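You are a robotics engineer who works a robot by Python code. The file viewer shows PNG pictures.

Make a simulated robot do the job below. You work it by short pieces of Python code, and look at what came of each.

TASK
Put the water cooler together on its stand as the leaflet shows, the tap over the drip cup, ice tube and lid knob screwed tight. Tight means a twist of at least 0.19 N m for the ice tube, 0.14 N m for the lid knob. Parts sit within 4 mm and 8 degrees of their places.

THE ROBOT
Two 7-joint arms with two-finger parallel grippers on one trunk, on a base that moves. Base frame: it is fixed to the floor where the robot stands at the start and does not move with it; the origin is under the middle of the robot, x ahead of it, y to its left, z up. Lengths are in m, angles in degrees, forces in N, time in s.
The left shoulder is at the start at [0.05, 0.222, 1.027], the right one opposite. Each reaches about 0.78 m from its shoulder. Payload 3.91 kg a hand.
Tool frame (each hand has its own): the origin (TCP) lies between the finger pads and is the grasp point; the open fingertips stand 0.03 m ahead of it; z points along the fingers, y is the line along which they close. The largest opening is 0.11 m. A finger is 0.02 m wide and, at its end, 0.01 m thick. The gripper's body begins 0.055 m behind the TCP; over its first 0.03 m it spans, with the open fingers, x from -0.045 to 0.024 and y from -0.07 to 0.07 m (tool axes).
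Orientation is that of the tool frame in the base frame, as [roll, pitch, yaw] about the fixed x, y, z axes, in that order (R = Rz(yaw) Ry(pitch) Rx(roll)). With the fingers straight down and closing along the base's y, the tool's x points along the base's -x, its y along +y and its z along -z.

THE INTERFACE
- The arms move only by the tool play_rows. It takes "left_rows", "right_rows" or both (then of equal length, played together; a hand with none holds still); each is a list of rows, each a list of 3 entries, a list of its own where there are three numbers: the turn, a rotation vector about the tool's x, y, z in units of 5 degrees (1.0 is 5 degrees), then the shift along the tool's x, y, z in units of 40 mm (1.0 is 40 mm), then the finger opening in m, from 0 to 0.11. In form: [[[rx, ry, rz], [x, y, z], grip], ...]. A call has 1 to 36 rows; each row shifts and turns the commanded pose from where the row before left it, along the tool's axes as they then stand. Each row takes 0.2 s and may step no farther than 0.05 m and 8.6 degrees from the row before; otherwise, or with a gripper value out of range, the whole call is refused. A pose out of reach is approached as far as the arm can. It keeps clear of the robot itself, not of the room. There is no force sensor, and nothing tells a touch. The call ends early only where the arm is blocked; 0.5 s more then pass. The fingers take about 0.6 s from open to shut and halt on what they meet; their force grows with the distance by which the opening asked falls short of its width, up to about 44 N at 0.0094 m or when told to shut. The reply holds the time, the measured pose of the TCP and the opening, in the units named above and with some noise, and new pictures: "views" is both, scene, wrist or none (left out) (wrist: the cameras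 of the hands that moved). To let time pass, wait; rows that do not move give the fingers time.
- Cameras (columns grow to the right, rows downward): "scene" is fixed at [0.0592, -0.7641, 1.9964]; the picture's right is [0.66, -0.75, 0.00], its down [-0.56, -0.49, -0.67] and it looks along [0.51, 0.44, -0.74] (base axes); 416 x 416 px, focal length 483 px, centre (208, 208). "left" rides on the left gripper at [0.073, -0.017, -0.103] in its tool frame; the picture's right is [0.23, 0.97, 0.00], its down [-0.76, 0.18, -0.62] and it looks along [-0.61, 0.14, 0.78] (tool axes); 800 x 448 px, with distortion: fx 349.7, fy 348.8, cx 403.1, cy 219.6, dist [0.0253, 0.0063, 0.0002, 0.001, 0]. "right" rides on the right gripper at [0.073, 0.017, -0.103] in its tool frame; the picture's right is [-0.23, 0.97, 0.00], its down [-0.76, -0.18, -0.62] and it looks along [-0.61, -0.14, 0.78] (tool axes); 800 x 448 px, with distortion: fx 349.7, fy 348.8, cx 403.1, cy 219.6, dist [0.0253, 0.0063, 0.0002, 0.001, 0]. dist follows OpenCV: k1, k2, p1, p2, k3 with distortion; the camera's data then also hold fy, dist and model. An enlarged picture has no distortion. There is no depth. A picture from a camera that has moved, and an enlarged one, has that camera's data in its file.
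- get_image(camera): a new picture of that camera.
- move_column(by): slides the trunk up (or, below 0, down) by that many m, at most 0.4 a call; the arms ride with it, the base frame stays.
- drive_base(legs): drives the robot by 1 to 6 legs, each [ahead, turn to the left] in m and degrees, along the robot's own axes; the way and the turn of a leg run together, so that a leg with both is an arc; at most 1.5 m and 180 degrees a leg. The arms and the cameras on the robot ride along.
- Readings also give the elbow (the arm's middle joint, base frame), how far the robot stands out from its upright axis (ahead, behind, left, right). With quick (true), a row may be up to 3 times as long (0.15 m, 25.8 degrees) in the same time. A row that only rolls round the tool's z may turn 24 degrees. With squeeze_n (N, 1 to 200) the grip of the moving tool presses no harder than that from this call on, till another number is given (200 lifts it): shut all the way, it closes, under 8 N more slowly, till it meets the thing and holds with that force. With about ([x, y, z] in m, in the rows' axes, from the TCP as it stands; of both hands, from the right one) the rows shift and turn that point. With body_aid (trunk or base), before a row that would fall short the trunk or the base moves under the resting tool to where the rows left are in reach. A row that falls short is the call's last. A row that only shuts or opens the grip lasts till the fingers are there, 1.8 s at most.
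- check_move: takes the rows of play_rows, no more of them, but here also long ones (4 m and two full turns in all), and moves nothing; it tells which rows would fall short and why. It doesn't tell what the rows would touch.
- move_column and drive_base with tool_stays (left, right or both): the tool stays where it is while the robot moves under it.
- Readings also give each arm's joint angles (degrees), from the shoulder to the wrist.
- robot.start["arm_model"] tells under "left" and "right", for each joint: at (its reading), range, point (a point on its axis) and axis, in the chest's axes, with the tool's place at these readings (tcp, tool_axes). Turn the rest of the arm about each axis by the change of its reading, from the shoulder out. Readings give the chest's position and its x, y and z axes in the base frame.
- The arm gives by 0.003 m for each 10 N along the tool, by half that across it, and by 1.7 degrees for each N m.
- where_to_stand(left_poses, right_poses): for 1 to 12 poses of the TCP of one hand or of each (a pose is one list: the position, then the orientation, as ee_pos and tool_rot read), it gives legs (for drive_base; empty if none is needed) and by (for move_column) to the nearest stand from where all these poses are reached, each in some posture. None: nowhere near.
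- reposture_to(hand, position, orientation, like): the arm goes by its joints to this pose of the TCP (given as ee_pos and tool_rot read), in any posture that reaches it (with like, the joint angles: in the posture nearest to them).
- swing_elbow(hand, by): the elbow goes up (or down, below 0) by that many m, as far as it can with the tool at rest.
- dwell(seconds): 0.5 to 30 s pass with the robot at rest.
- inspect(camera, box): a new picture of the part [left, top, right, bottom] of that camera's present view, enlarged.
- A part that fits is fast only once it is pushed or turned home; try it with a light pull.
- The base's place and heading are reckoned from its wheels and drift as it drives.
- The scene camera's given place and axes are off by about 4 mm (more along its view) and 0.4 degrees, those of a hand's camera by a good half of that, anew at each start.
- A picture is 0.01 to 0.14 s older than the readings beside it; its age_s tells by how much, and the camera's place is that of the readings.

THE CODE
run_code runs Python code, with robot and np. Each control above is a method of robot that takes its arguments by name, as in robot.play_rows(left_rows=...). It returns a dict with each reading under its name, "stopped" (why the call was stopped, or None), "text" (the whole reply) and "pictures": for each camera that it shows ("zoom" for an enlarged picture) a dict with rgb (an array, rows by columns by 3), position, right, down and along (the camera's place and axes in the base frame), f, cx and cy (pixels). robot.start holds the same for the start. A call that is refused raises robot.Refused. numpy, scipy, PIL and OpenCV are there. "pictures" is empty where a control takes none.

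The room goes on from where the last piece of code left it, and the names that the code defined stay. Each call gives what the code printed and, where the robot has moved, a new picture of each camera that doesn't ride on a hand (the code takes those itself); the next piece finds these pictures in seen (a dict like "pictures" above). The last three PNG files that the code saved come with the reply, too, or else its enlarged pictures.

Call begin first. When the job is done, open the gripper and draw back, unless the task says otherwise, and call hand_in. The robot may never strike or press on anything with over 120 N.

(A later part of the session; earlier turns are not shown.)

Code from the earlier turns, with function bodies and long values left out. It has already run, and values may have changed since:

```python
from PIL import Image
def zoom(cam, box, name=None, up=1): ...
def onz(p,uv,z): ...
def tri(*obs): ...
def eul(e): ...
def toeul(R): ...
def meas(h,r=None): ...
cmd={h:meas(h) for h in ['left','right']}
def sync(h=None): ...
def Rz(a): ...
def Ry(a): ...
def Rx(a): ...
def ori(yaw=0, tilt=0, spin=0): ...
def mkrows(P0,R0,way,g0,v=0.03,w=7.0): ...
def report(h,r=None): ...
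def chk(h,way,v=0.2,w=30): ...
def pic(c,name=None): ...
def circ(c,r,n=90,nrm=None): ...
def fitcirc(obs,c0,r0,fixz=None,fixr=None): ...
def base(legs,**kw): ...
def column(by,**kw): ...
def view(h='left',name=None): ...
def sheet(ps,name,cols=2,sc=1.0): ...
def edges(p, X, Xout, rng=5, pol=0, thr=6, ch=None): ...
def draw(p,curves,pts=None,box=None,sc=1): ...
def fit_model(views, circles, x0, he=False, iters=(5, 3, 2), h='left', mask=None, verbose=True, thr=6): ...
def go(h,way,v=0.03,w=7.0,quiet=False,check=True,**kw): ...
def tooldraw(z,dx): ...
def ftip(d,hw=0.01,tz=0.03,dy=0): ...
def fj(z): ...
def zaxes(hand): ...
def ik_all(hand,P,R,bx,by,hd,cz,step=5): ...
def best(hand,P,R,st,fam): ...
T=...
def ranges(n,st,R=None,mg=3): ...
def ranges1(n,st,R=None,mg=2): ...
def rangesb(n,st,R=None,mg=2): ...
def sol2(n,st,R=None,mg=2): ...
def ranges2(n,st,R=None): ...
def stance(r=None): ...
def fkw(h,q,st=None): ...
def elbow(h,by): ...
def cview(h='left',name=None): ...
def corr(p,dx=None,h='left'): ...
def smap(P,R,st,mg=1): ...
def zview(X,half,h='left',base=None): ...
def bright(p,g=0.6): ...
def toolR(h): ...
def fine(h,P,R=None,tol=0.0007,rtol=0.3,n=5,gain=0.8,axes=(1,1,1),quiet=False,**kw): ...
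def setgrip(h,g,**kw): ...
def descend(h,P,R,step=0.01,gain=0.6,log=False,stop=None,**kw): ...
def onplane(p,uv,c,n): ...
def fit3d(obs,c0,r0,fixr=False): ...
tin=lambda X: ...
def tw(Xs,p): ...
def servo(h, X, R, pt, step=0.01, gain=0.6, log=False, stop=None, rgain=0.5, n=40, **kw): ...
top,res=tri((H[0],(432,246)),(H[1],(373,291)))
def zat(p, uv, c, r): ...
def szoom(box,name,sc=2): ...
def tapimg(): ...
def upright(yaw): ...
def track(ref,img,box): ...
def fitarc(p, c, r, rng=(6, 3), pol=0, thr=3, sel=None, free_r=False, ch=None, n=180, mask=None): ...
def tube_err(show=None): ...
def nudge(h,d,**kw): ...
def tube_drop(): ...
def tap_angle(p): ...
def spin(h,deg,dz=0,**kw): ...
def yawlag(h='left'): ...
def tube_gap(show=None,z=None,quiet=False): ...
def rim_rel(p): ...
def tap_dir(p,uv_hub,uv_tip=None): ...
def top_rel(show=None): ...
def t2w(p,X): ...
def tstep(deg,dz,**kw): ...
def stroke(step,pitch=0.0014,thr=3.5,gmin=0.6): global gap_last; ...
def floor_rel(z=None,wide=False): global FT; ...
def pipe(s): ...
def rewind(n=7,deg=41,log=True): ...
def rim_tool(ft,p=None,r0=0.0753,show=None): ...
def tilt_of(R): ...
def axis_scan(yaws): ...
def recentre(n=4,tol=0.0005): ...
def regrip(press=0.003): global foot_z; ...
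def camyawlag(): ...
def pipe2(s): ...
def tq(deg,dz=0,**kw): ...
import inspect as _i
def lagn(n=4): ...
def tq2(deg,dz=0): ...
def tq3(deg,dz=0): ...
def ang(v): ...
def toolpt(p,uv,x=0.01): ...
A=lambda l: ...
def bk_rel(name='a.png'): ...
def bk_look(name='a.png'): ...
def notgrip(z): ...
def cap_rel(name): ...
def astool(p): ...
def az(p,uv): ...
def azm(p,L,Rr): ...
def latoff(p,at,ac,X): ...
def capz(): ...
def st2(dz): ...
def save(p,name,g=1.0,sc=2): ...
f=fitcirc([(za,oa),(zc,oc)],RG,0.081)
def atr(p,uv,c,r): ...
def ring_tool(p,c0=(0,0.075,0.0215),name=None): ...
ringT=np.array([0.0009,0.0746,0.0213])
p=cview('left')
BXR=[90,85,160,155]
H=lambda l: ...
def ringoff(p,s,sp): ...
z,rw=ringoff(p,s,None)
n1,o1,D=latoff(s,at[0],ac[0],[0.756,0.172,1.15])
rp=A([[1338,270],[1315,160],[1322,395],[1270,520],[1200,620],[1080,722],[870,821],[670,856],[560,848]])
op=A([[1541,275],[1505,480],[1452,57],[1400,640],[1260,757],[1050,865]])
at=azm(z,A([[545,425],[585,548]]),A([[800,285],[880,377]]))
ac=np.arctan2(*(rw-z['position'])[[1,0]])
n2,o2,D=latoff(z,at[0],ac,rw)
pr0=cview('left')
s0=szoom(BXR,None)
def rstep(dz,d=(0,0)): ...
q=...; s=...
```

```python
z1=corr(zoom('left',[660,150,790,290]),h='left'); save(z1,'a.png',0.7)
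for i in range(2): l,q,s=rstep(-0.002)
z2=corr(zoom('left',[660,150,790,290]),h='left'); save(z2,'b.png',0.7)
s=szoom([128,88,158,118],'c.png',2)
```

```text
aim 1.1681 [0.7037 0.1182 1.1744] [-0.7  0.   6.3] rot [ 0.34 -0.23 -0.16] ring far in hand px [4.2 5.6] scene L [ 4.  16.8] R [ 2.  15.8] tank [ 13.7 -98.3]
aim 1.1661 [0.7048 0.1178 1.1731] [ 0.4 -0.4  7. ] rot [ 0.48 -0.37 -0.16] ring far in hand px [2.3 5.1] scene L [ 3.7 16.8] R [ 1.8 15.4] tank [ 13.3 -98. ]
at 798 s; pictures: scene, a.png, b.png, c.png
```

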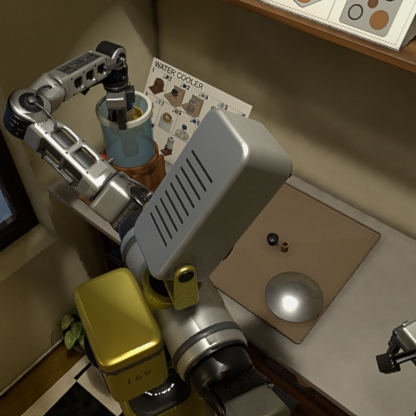

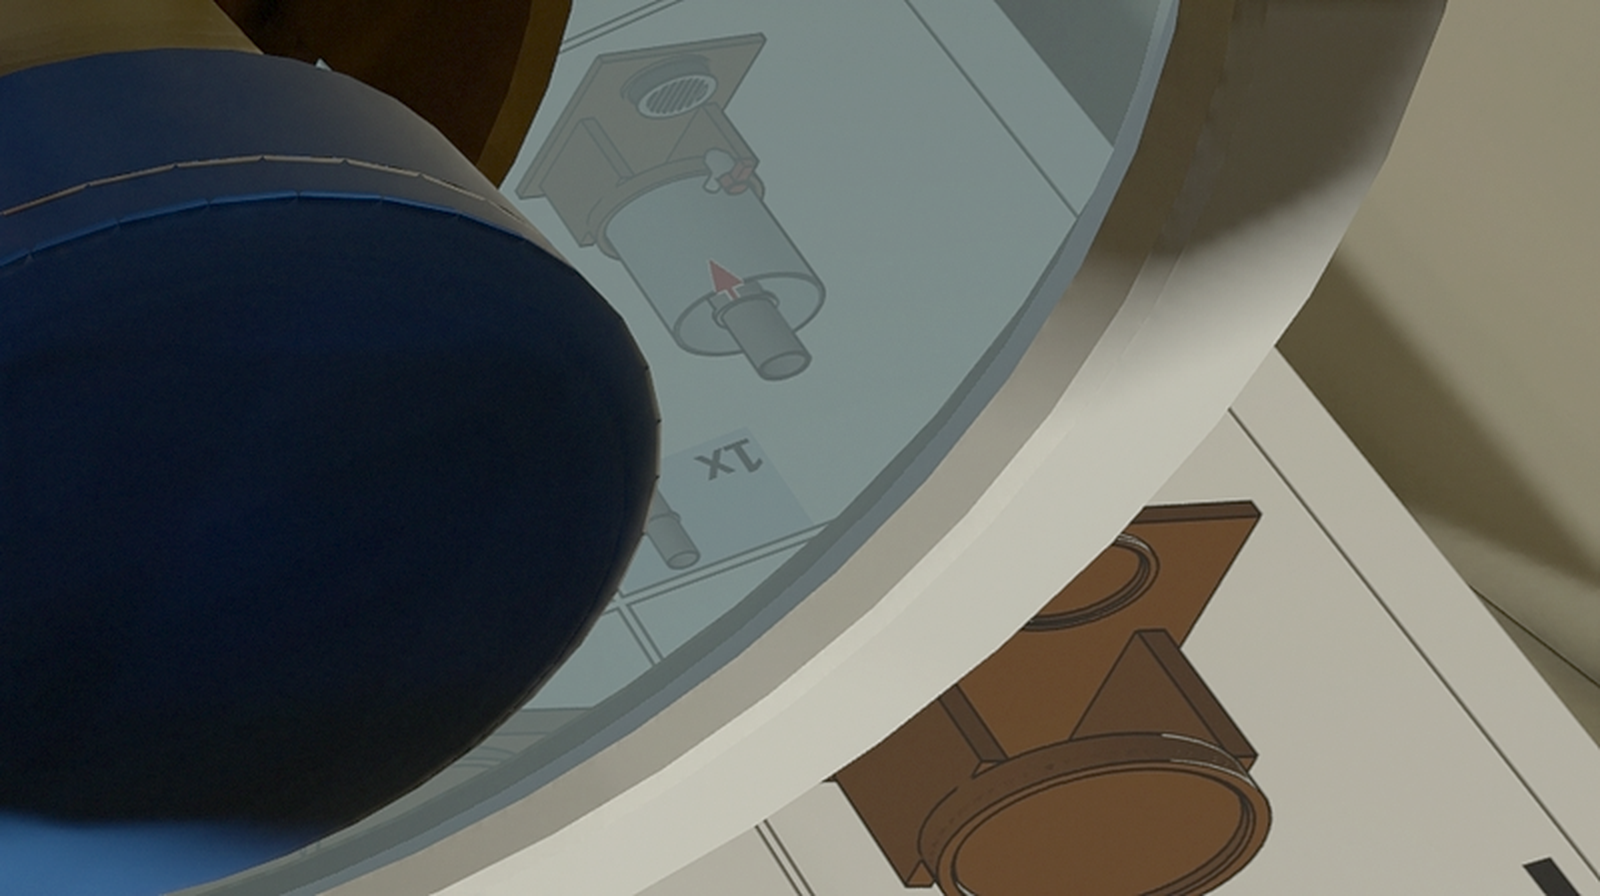

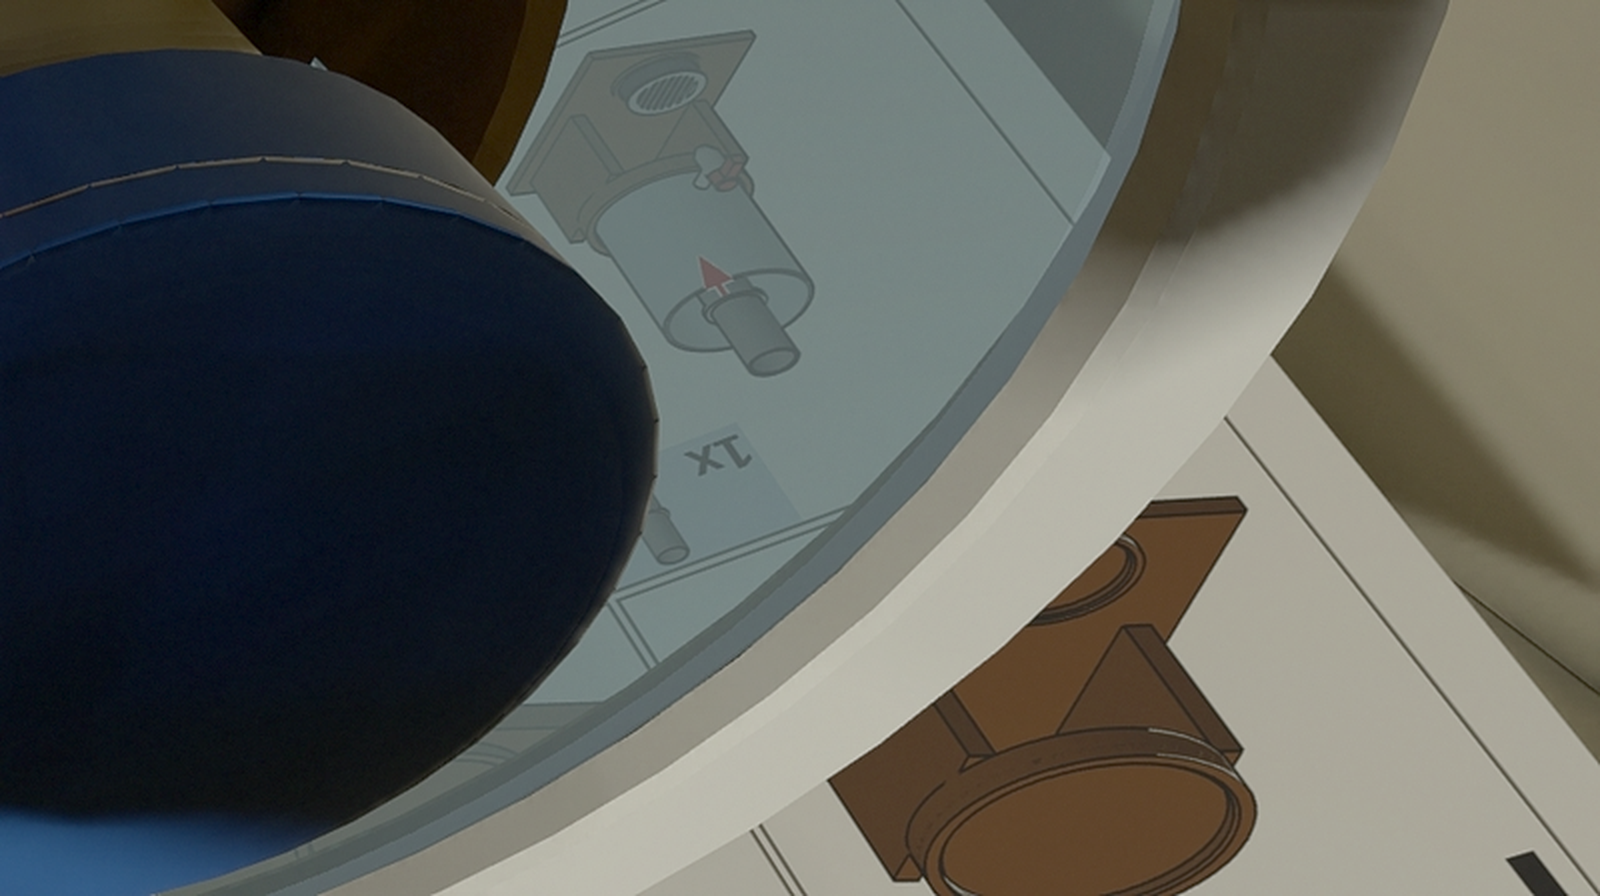

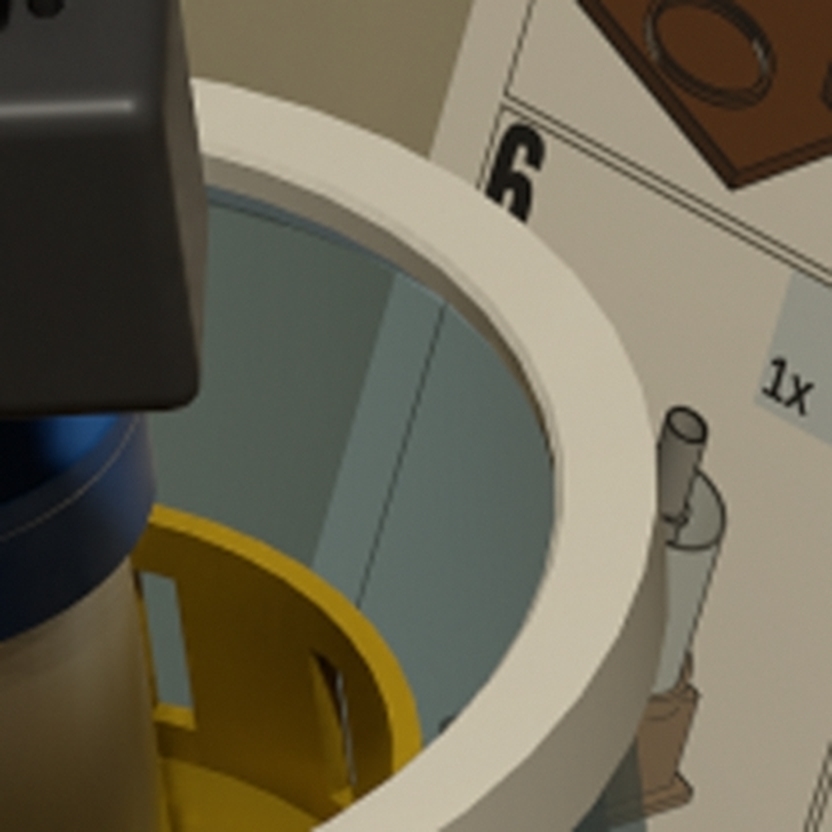

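```python
l,q,s=rstep(0.005); l,q,s=rstep(0.0045)
setgrip('left',0.014); setgrip('left',0.022)
l,q,s=rstep(0.0)
z2=corr(zoom('left',[660,150,790,290]),h='left'); save(z2,'a.png',0.7)
P,R=cmd['left']; go('left',[(P+[0,0,0.03],R)],v=0.01)
s=szoom(BXR,'b.png',2)
```

```text
aim 1.1711 [0.7049 0.1177 1.1732] [ 0.5 -0.5  2.1] rot [ 0.34 -0.08 -0.06] ring far in hand px [4.2 6.8] scene L [ 3.8 17. ] R [ 1.9 16.1] tank [ 13.8 -98.2]
aim 1.1756 [0.7044 0.1183 1.1748] [ 0.   0.1 -0.8] rot [-0.01  0.13 -0.16] ring far in hand px [7.1 6.9] scene L [ 6.2 15.7] R [ 4.2 15.5] tank [ 1.6 11.5]
grip 0.0136 [0.7045, 0.1184, 1.175] [-179.9, 0.0, 135.0]
grip 0.0216 [0.7045, 0.1184, 1.1751] [-179.9, 0.0, 135.0]
aim 1.1756 [0.7045 0.1184 1.175 ] [ 0.1  0.2 -0.6] rot [-0.01  0.13 -0.16] ring far in hand px [7.1 6.9] scene L [ 6.6 18.3] R [ 4.2 17.7] tank [ 15.  -97.1]
left pos [0.7064 0.1178 1.2069] rot [-179.9, 0.0, 135.0] dP(mm) [ 2.  -0.4  1.3] dR [-0.01  0.13 -0.16] w 0.0216 q [41.7, 135.7, -51.9, 91.8, -57.8, 89.1, 124.0] elb [0.4286, 0.0443, 1.3892] chest [0.3318, -0.3921, 1.2321] t 802.7
at 803 s; pictures: scene, a.png, b.png
```

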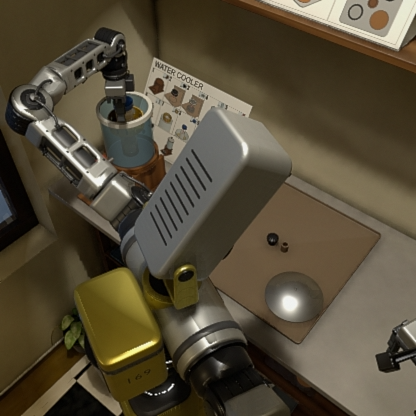

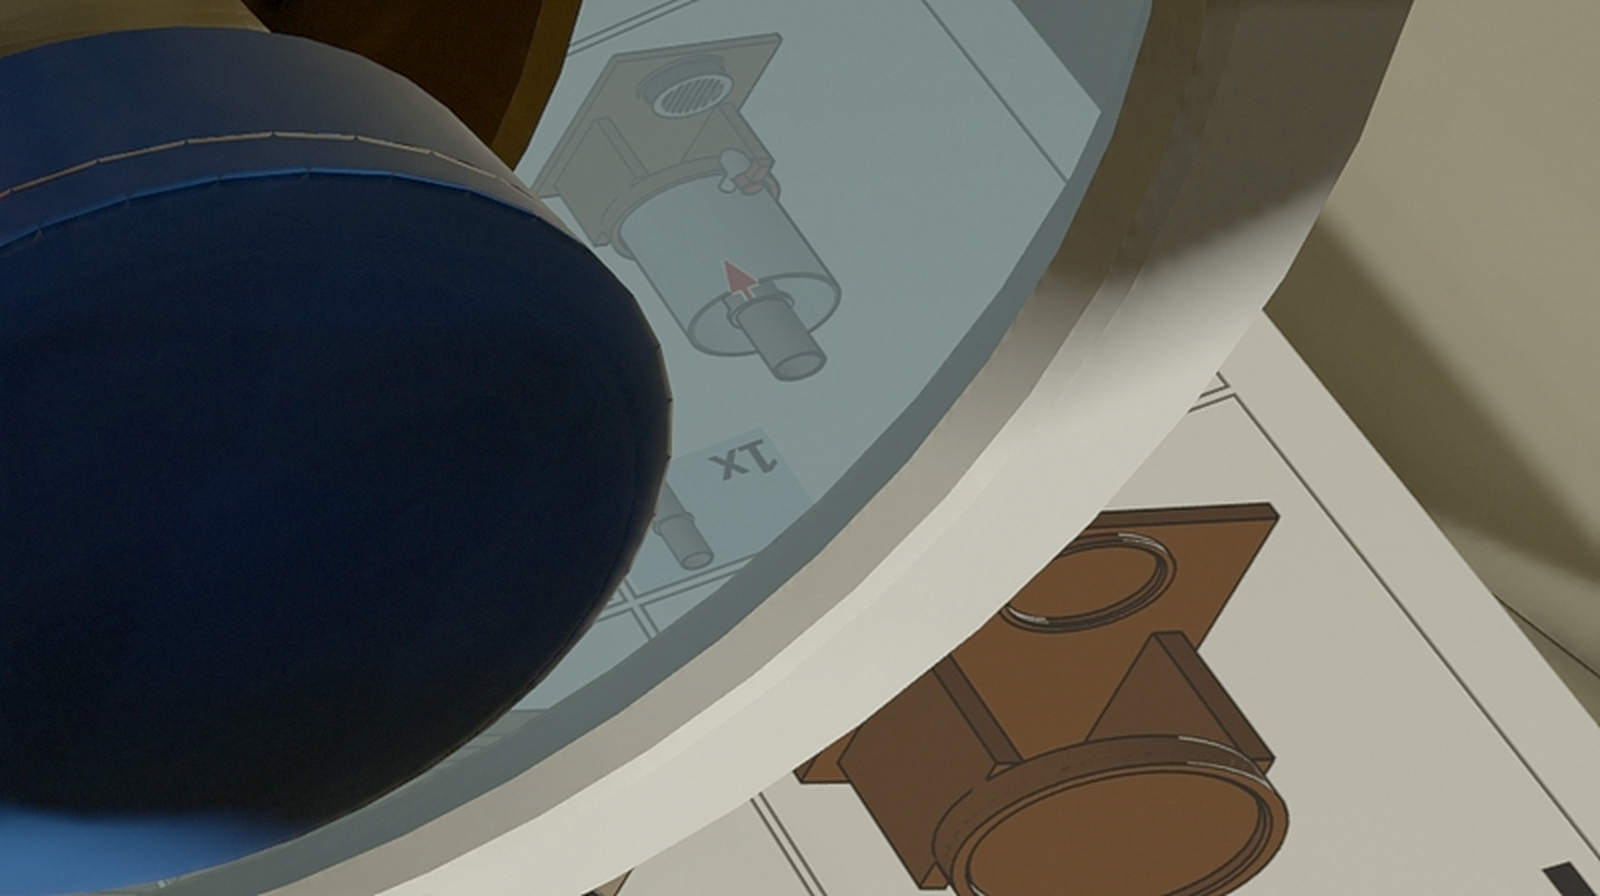

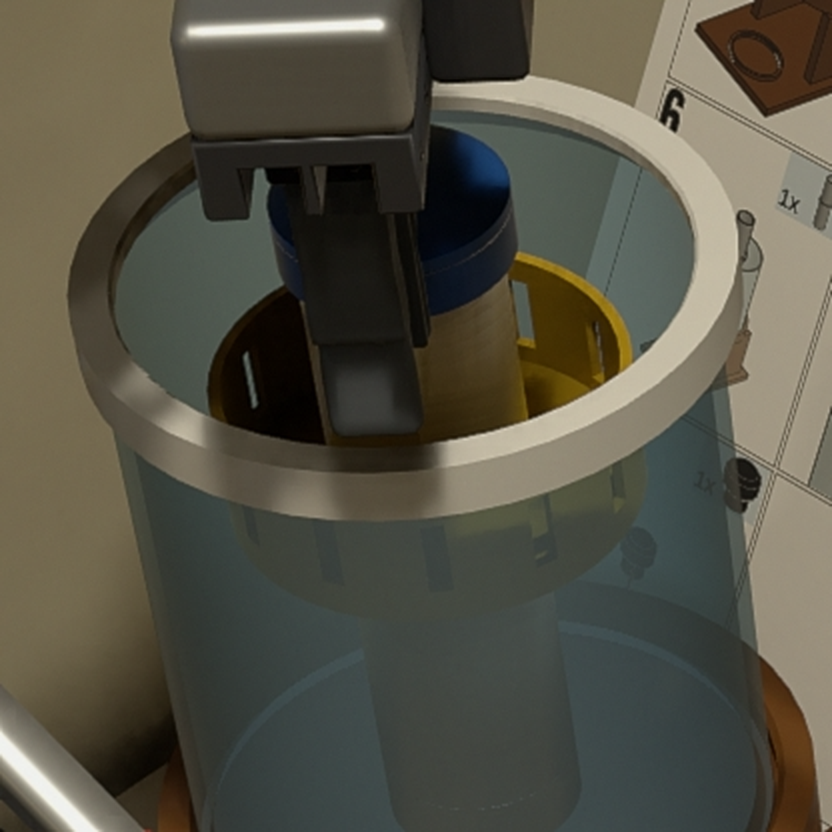

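```python
setgrip('left',0.0)
TK=np.array([0.7567,0.172])
def poke(xy,R,ztop,press=0.007,zs=1.205):
    go('left',[([xy[0],xy[1],zs],R)],v=0.02,w=7,quiet=True)
    fine('left',[xy[0],xy[1],ztop+0.03+0.012],R,n=1,quiet=True) if abs(zs-ztop-0.042)<0.011 else None
    descend('left',[xy[0],xy[1],ztop+0.033],R,step=0.012,gain=0.6)
    base_=(meas('left')[0]-cmd['left'][0])[2]; z0=cmd['left'][0][2]; out=[]
    for i in range(10):
        nudge('left',[0,0,-0.0025]); P,_=meas('left'); lag=P[2]-cmd['left'][0][2]-base_; out.append((round(P[2]-0.03,4),round(lag*1000,1)))
        if lag>press: break
    print('poke',np.round(P[:2],4),out)
    go('left',[([cmd['left'][0][0],cmd['left'][0][1],zs],None)],v=0.012,quiet=True,check=False)
for a,yaw in ((225,315),(105,255),(345,255)):
    xy=TK+0.067*np.array([np.cos(np.radians(a)),np.sin(np.radians(a))])
    go('left',[(np.r_[cmd['left'][0][:2],1.22],None)],v=0.02,quiet=True)
    go('left',[(np.r_[xy,1.22],ori(yaw))],v=0.02,w=7,quiet=True)
    poke(xy,ori(yaw),1.151)
s=szoom(BXR,'b.png',2); report('left')
```

```text
grip 0.0002 [0.7062, 0.1178, 1.2069] [-179.9, 0.0, 135.0]
poke [0.7086 0.1231] [(np.float64(1.1539), np.float64(2.5)), (np.float64(1.1539), np.float64(5.0)), (np.float64(1.1546), np.float64(8.2))]
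poke [0.738  0.2371] [(np.float64(1.1545), np.float64(2.4)), (np.float64(1.1545), np.float64(4.9)), (np.float64(1.1547), np.float64(7.6))]
poke [0.8205 0.1559] [(np.float64(1.1536), np.float64(2.4)), (np.float64(1.1535), np.float64(4.8)), (np.float64(1.1535), np.float64(7.3))]
left pos [0.8218 0.1541 1.204 ] rot [-179.8, -0.2, 74.9] dP(mm) [-0.2 -0.9 -1. ] dR [ 0.36  0.28 -0.18] w 0.0002 q [14.5, 113.4, -20.2, 57.3, -68.7, 98.5, 58.5] elb [0.5545, 0.0582, 1.3461] chest [0.3321, -0.392, 1.2304] t 833.7
at 834 s; pictures: scene, b.png
```

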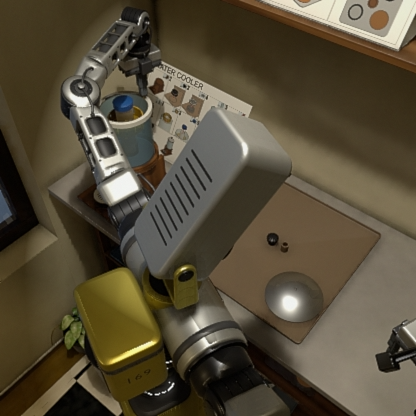

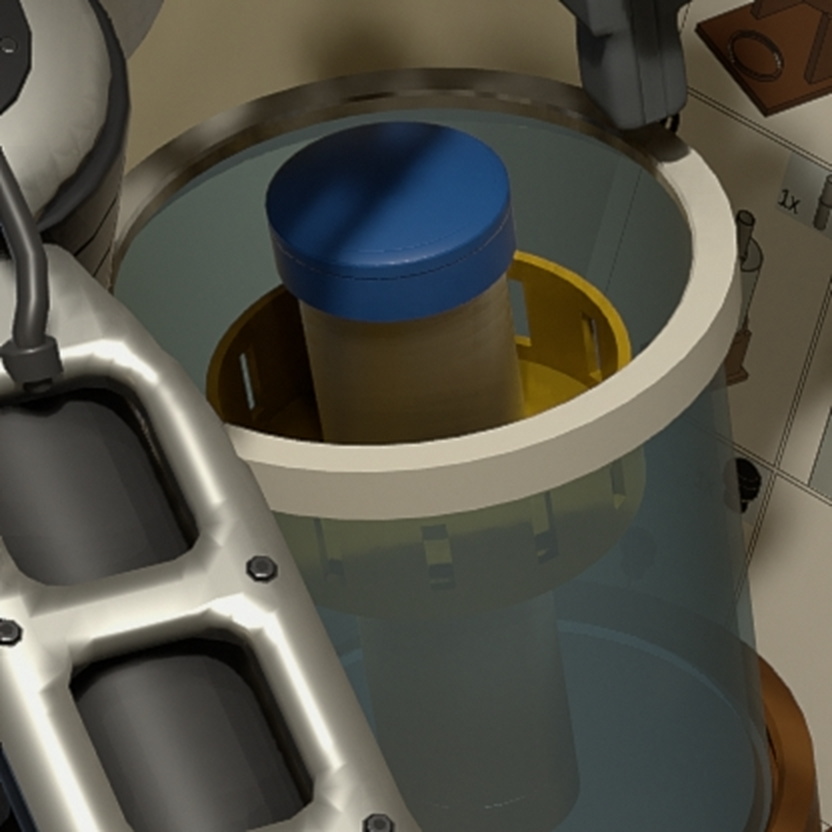

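```python
go('left',[([0.82,0.15,1.225],ori(240)),([0.78,0.0,1.215],ori(200)),([0.78,-0.08,1.12],ori(180))],v=0.03)
r=base([[0,-27]])
r=column(-0.11)
report('left'); st=stance()
LD=np.array([0.733,-0.477,0.895])
for z_ in (0.98,0.915): print(smap(np.array([LD[0],LD[1],z_]),ori(150),st))
chk('left',[([0.76,-0.45,0.99],ori(150)),([LD[0],LD[1],0.96],ori(150)),([LD[0],LD[1],0.915],ori(150))])
```

```text
left pos [ 0.7794 -0.0798  1.1186] rot [-179.7, 0.0, 0.0] dP(mm) [-0.6  0.2 -1.4] dR [ 0.3 -0.   0. ] w 0.0002 q [34.1, 108.8, -30.7, 114.7, -74.1, 88.1, 35.9] elb [0.535, 0.074, 1.3121] chest [0.3319, -0.3919, 1.2306] t 837.0
None [0.3309, -0.3954, -48.2] [0.332, -0.392, 1.2306] 839.0 [0.388, 0.293, 0.57, 0.558]
None [0.3314, -0.3921, 1.1219] [-0.364, 0.119] 840.9
left pos [ 0.8723 -0.3102  1.0091] rot [-179.9, -0.1, -26.3] dP(mm) [0. 0. 0.] dR [0. 0. 0.] w 0.0002 q [34.3, 108.9, -30.7, 114.7, -74.0, 88.1, 36.0] elb [0.7193, -0.0638, 1.2029] chest [0.3314, -0.3921, 1.1219] t 840.9
...............|....023332.....
...............|....02332......
every row is in reach
at 841 s; pictures: scene
```

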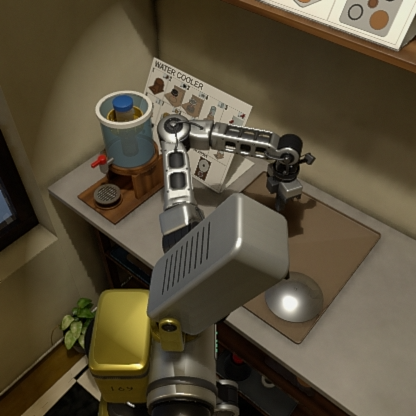

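```python
setgrip('left',0.05)
go('left',[([0.76,-0.45,0.99],ori(150)),([LD[0],LD[1],0.955],ori(150))],v=0.025)
za=zview(LD-[0,0,0.02],0.1); save(za,'a.png',0.7)
za2=zview(LD-[0,0,0.005],0.015,base=za['full']); 
go('left',[([LD[0],LD[1],0.955],ori(60))],v=0.025,w=8)
zb=zview(LD-[0,0,0.02],0.1); save(zb,'b.png',0.7)
zb2=zview(LD-[0,0,0.005],0.015,base=zb['full'])
Image.fromarray(np.vstack([za2['rgb'],zb2['rgb']])).save('c.png')
```

```text
grip 0.0494 [0.8722, -0.3103, 1.009] [-179.9, 0.0, -26.3]
left pos [ 0.7332 -0.4785  0.9514] rot [-179.8, 0.3, -30.0] dP(mm) [ 0.2 -1.5 -3.6] dR [ 0.32  0.16 -0.  ] w 0.0494 q [62.4, 62.2, -53.8, 130.1, -92.2, 106.8, 81.8] elb [0.815, -0.2145, 1.0584] chest [0.3314, -0.3921, 1.1215] t 844.1
left pos [ 0.7332 -0.477   0.9547] rot [-180.0, 0.2, -120.1] dP(mm) [ 0.2  0.  -0.3] dR [ 0.17 -0.1  -0.1 ] w 0.0494 q [65.1, 63.5, -57.0, 130.7, -91.7, 105.0, -8.1] elb [0.8157, -0.2118, 1.0711] chest [0.3326, -0.3915, 1.1223] t 847.3
at 848 s; pictures: scene, a.png, b.png, c.png
```

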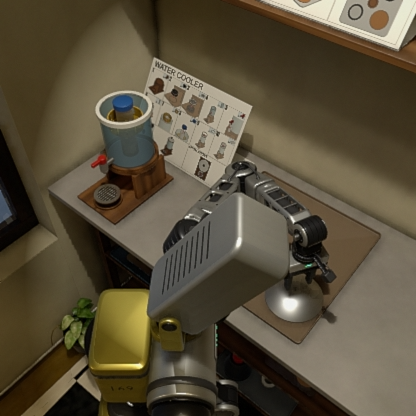

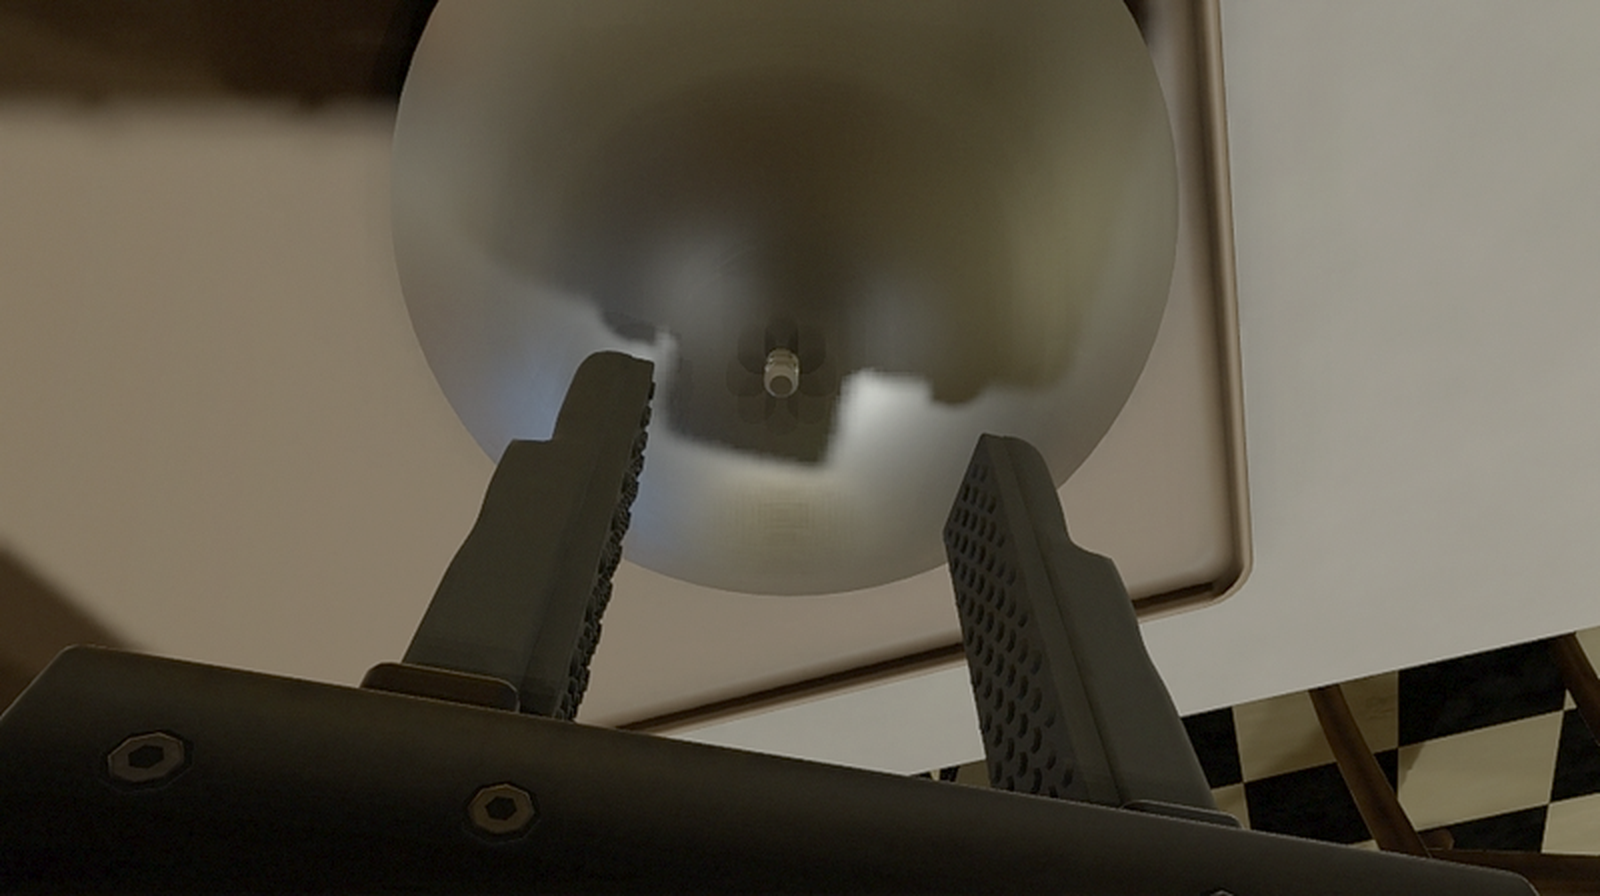

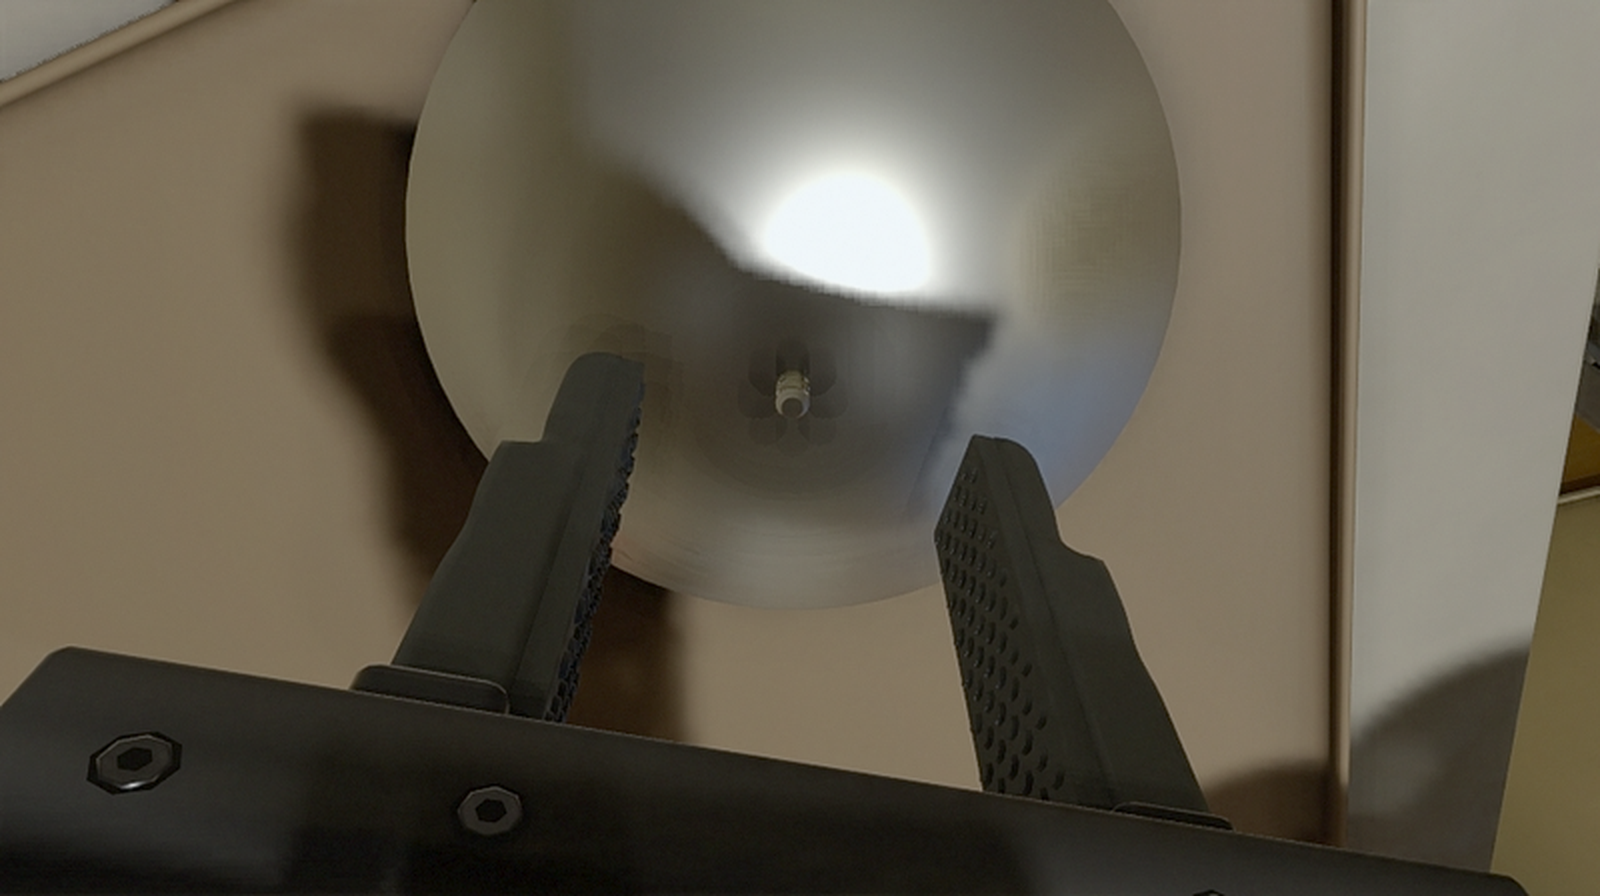

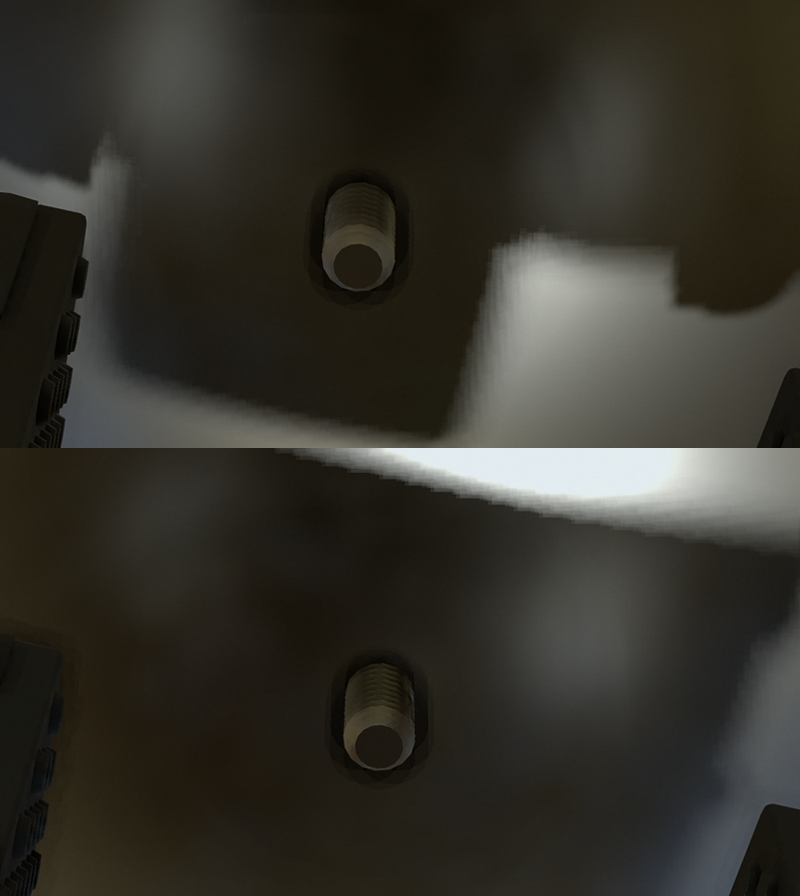

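```python
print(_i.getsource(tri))
top=tri([(za2,[358,266]),(zb2,[379,747-448])]); print('top',top)
la=A([[391,215],[1179,200],[790,596],[437,5],[1128,5],[455,420],[1100,440],[660,575],[920,577]]); lb=A([[406,220],[1182,225],[795,608],[470,5],[1115,5],[470,440],[1100,460],[660,588],[920,590]])
f=fitcirc([(za,la),(zb,lb)],[0.733,-0.477,0.86],0.078); print('edge',f)
T=np.array(top[0] if isinstance(top,tuple) else top)
for p_,uvf,wl,wr in ((za2,[358,183],[322,245],[396,245]),(zb2,[379,662-448],[343,730-448],[415,730-448])):
    c=onz(p_,[358,266] if p_ is za2 else [379,299],T[2]); d=np.linalg.norm(onz(p_,wl,T[2]-0.002)-onz(p_,wr,T[2]-0.002))
    print('centre',c,'dia',d,'foot',atr(p_,uvf,c,d/2)[0])
```

```text
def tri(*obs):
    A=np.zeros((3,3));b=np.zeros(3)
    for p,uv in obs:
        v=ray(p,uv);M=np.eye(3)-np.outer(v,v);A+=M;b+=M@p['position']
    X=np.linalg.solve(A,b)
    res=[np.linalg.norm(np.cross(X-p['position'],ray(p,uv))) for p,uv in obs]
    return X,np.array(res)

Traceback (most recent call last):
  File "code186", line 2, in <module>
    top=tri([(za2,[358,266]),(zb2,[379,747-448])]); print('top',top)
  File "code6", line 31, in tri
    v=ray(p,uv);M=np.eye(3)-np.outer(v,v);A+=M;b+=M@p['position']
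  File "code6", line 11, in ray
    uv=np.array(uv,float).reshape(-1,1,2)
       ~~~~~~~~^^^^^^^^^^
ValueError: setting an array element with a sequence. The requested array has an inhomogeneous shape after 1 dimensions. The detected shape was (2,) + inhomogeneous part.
at 848 s; pictures: none, as the robot has not moved
```

```python
T,res=tri((za2,[358,266]),(zb2,[379,747-448])); print('top',T,res)
la=A([[391,215],[1179,200],[790,596],[437,5],[1128,5],[455,420],[1100,440],[660,575],[920,577]]); lb=A([[406,220],[1182,225],[795,608],[470,5],[1115,5],[470,440],[1100,460],[660,588],[920,590]])
f=fitcirc([(za,la),(zb,lb)],[0.733,-0.477,0.86],0.078); print('edge',f)
for p_,uvf,wl,wr in ((za2,[358,183],[322,245],[396,245]),(zb2,[379,662-448],[343,730-448],[415,730-448])):
    c=onz(p_,[358,266] if p_ is za2 else [379,299],T[2]); d=np.linalg.norm(onz(p_,wl,T[2]-0.002)-onz(p_,wr,T[2]-0.002))
    print('centre',c,'dia',d,'foot',atr(p_,uvf,c,d/2)[0])
```

```text
top [ 0.7352 -0.4745  0.8992] [0.0008 0.0008]
edge (array([ 0.7352, -0.4747,  0.8593,  0.0796]), np.float64(0.0008594683086346536))
centre [ 0.7348 -0.4738  0.8992] dia 0.006051180062124224 foot [ 0.7377 -0.4746  0.89  ]
centre [ 0.7355 -0.4753  0.8992] dia 0.006061081949345806 foot [ 0.7347 -0.4782  0.8894]
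at 848 s; pictures: none, as the robot has not moved
```

```python
LD=np.array([0.7352,-0.4746,0.899]); R=ori(118)
setgrip('left',0.016)
go('left',[([LD[0],LD[1],0.94],R)],v=0.02,w=8)
fine('left',[LD[0],LD[1],0.936],R,n=3)
z=zview(LD,0.02); save(z,'a.png',0.6); print(t2w(z,[0,-0.001,0.03]))
```

```text
grip 0.0165 [0.7332, -0.477, 0.9547] [-180.0, 0.2, -120.1]
left pos [ 0.7363 -0.4752  0.9387] rot [-180.0, 0.1, -62.0] dP(mm) [ 1.1 -0.6 -1.3] dR [0.09 0.05 0.  ] w 0.0165 q [64.7, 65.0, -59.2, 130.5, -93.0, 102.6, 48.6] elb [0.8154, -0.2065, 1.0677] chest [0.3333, -0.3914, 1.1195] t 850.4
fine [ 0.737  -0.474   0.9374] err [1.8 0.6 1.4] rot err [ 0.18  0.09 -0.1 ] aim-meas [-0.1 -0.3  2. ] w 0.0165
[[ 0.7376 -0.474   0.907 ]]
at 852 s; pictures: scene, a.png
```

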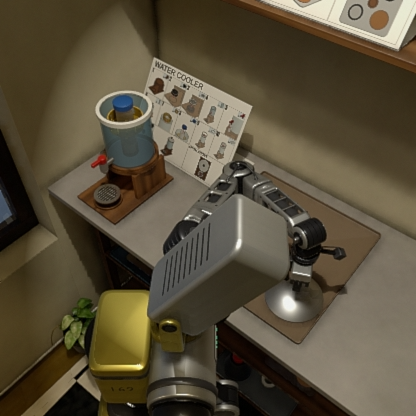

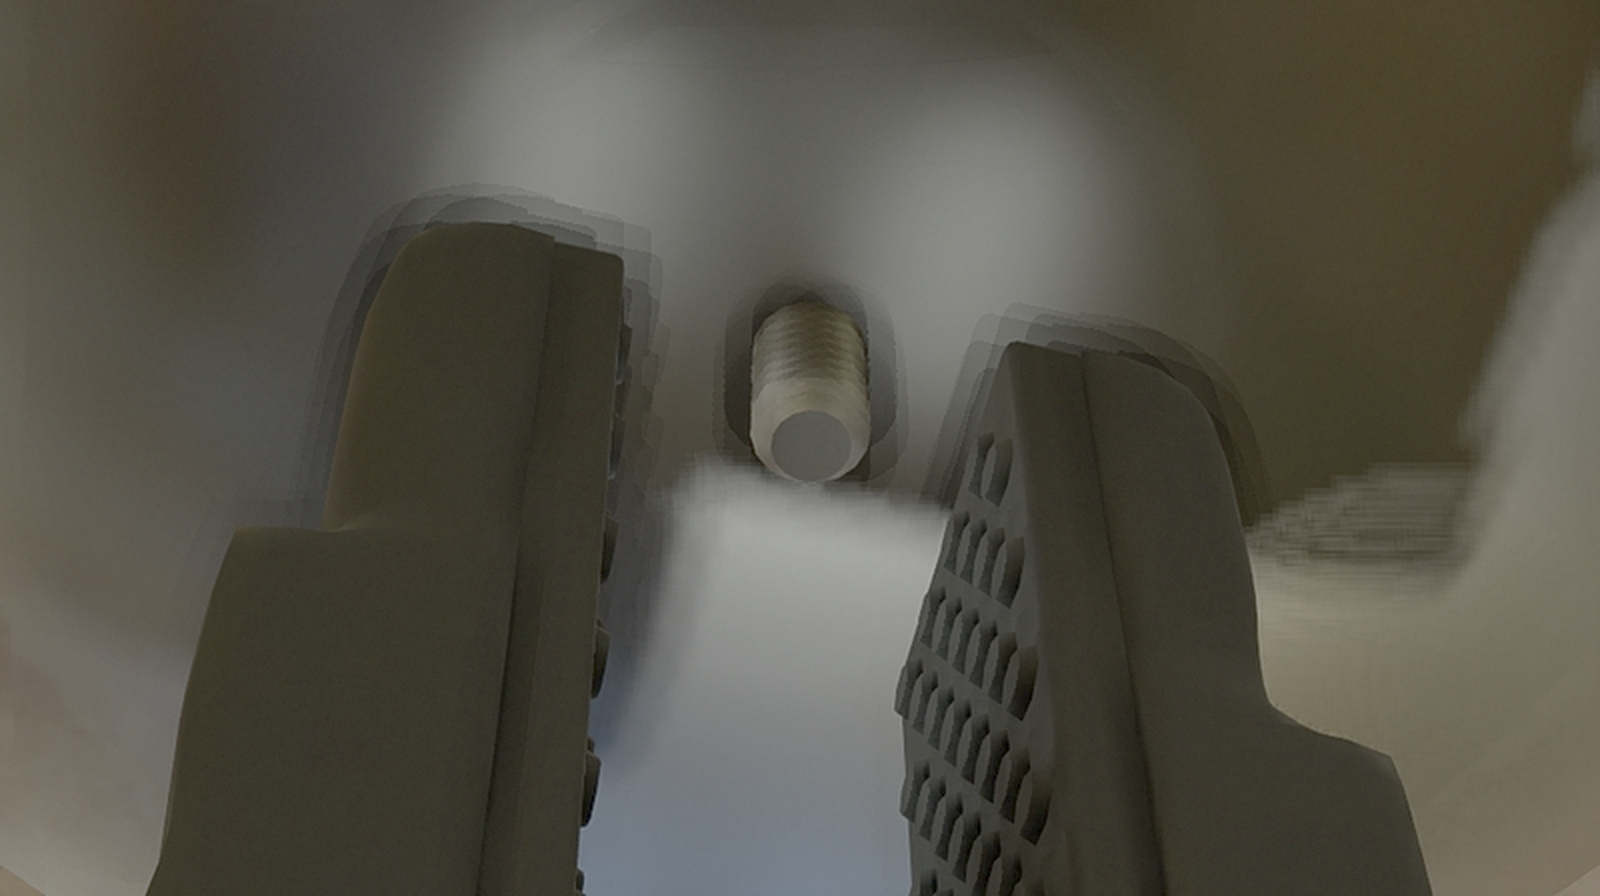

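```python
c=onz(z,A([811,446]),0.899); m=t2w(z,[0.0008,-0.0009,0.03])[0]; print(c,m,(c-m)*1000)
nudge('left',np.r_[(c-m)[:2],-0.008])
b0=(meas('left')[0]-cmd['left'][0])[2]; print(b0)
for i in range(8):
    nudge('left',[0,0,-0.0025 if i<2 else -0.0015]); P,_=meas('left'); lag=P[2]-cmd['left'][0][2]; print(P,cmd['left'][0][2],round(lag*1000,1))
    if lag-min(b0,-0.001)>0.0022 and P[2]<0.924: break
z=zview(LD,0.02); save(z,'a.png',0.6)
```

```text
[ 0.7351 -0.4751  0.899 ] [ 0.7379 -0.4747  0.907 ] [-2.733  -0.3884 -8.0227]
-0.0015599999999996728
[ 0.7325 -0.4741  0.9266] 0.9288599999999997 -2.3
[ 0.7332 -0.4751  0.9233] 0.9263599999999997 -3.1
[ 0.7339 -0.4739  0.9224] 0.9248599999999998 -2.5
[ 0.7325 -0.4741  0.9218] 0.9233599999999998 -1.6
[ 0.7325 -0.474   0.9218] 0.9218599999999999 -0.1
[ 0.7325 -0.474   0.9218] 0.92036 1.4
at 857 s; pictures: scene, a.png
```

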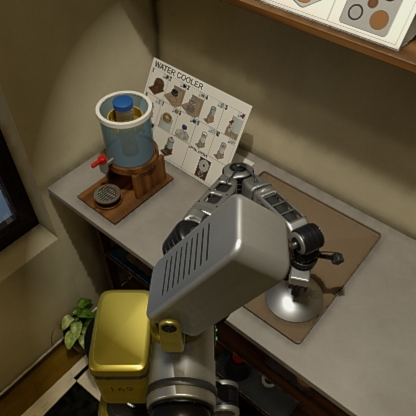

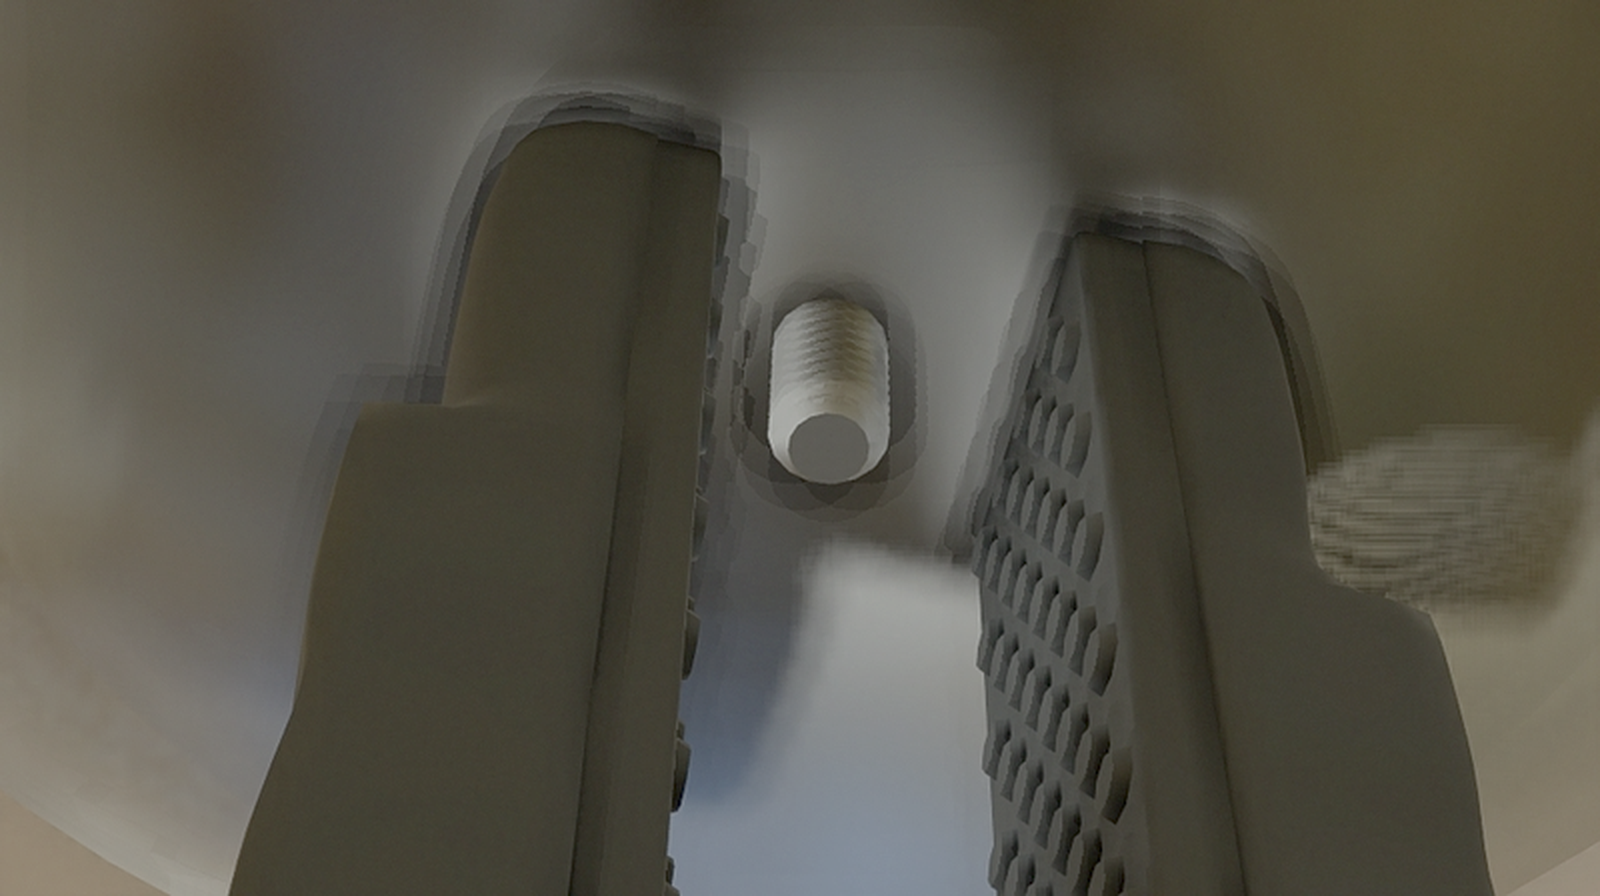

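```python
nudge('left',[0,0,0.0045]); nudge('left',[0.0017,0.0009,0])
report('left')
setgrip('left',0.010)
z=zview(LD,0.02); save(z,'a.png',0.6); pl0=z['full']
setgrip('left',0.0)
pl1=cview('left')
P,R=cmd['left']; go('left',[(P+[0,0,0.010],R)],v=0.004)
pl2=cview('left'); save(pl2,'b.png',0.7)
Image.fromarray(np.vstack([pl0['rgb'],pl1['rgb']])).save('c.png')
```

```text
left pos [ 0.7349 -0.4736  0.9211] rot [-180.0, 0.2, -62.1] dP(mm) [-0.9  0.2 -3.8] dR [ 0.18  0.09 -0.1 ] w 0.0165 q [62.3, 65.3, -60.4, 130.6, -95.8, 100.4, 47.9] elb [0.8119, -0.1992, 1.0619] chest [0.3334, -0.3913, 1.1195] t 857.5
grip 0.0103 [0.7349, -0.4736, 0.9211] [-180.0, 0.2, -62.1]
grip 0.0047 [0.7349, -0.4736, 0.9212] [-180.0, 0.2, -62.1]
left pos [ 0.734  -0.4744  0.9325] rot [-180.0, 0.2, -62.1] dP(mm) [-1.8 -0.6 -2.4] dR [ 0.18  0.09 -0.1 ] w 0.0047 q [63.6, 65.1, -59.4, 130.7, -94.1, 101.9, 48.3] elb [0.8136, -0.2061, 1.0661] chest [0.3334, -0.3914, 1.1195] t 860.7
at 861 s; pictures: scene, a.png, b.png, c.png
```

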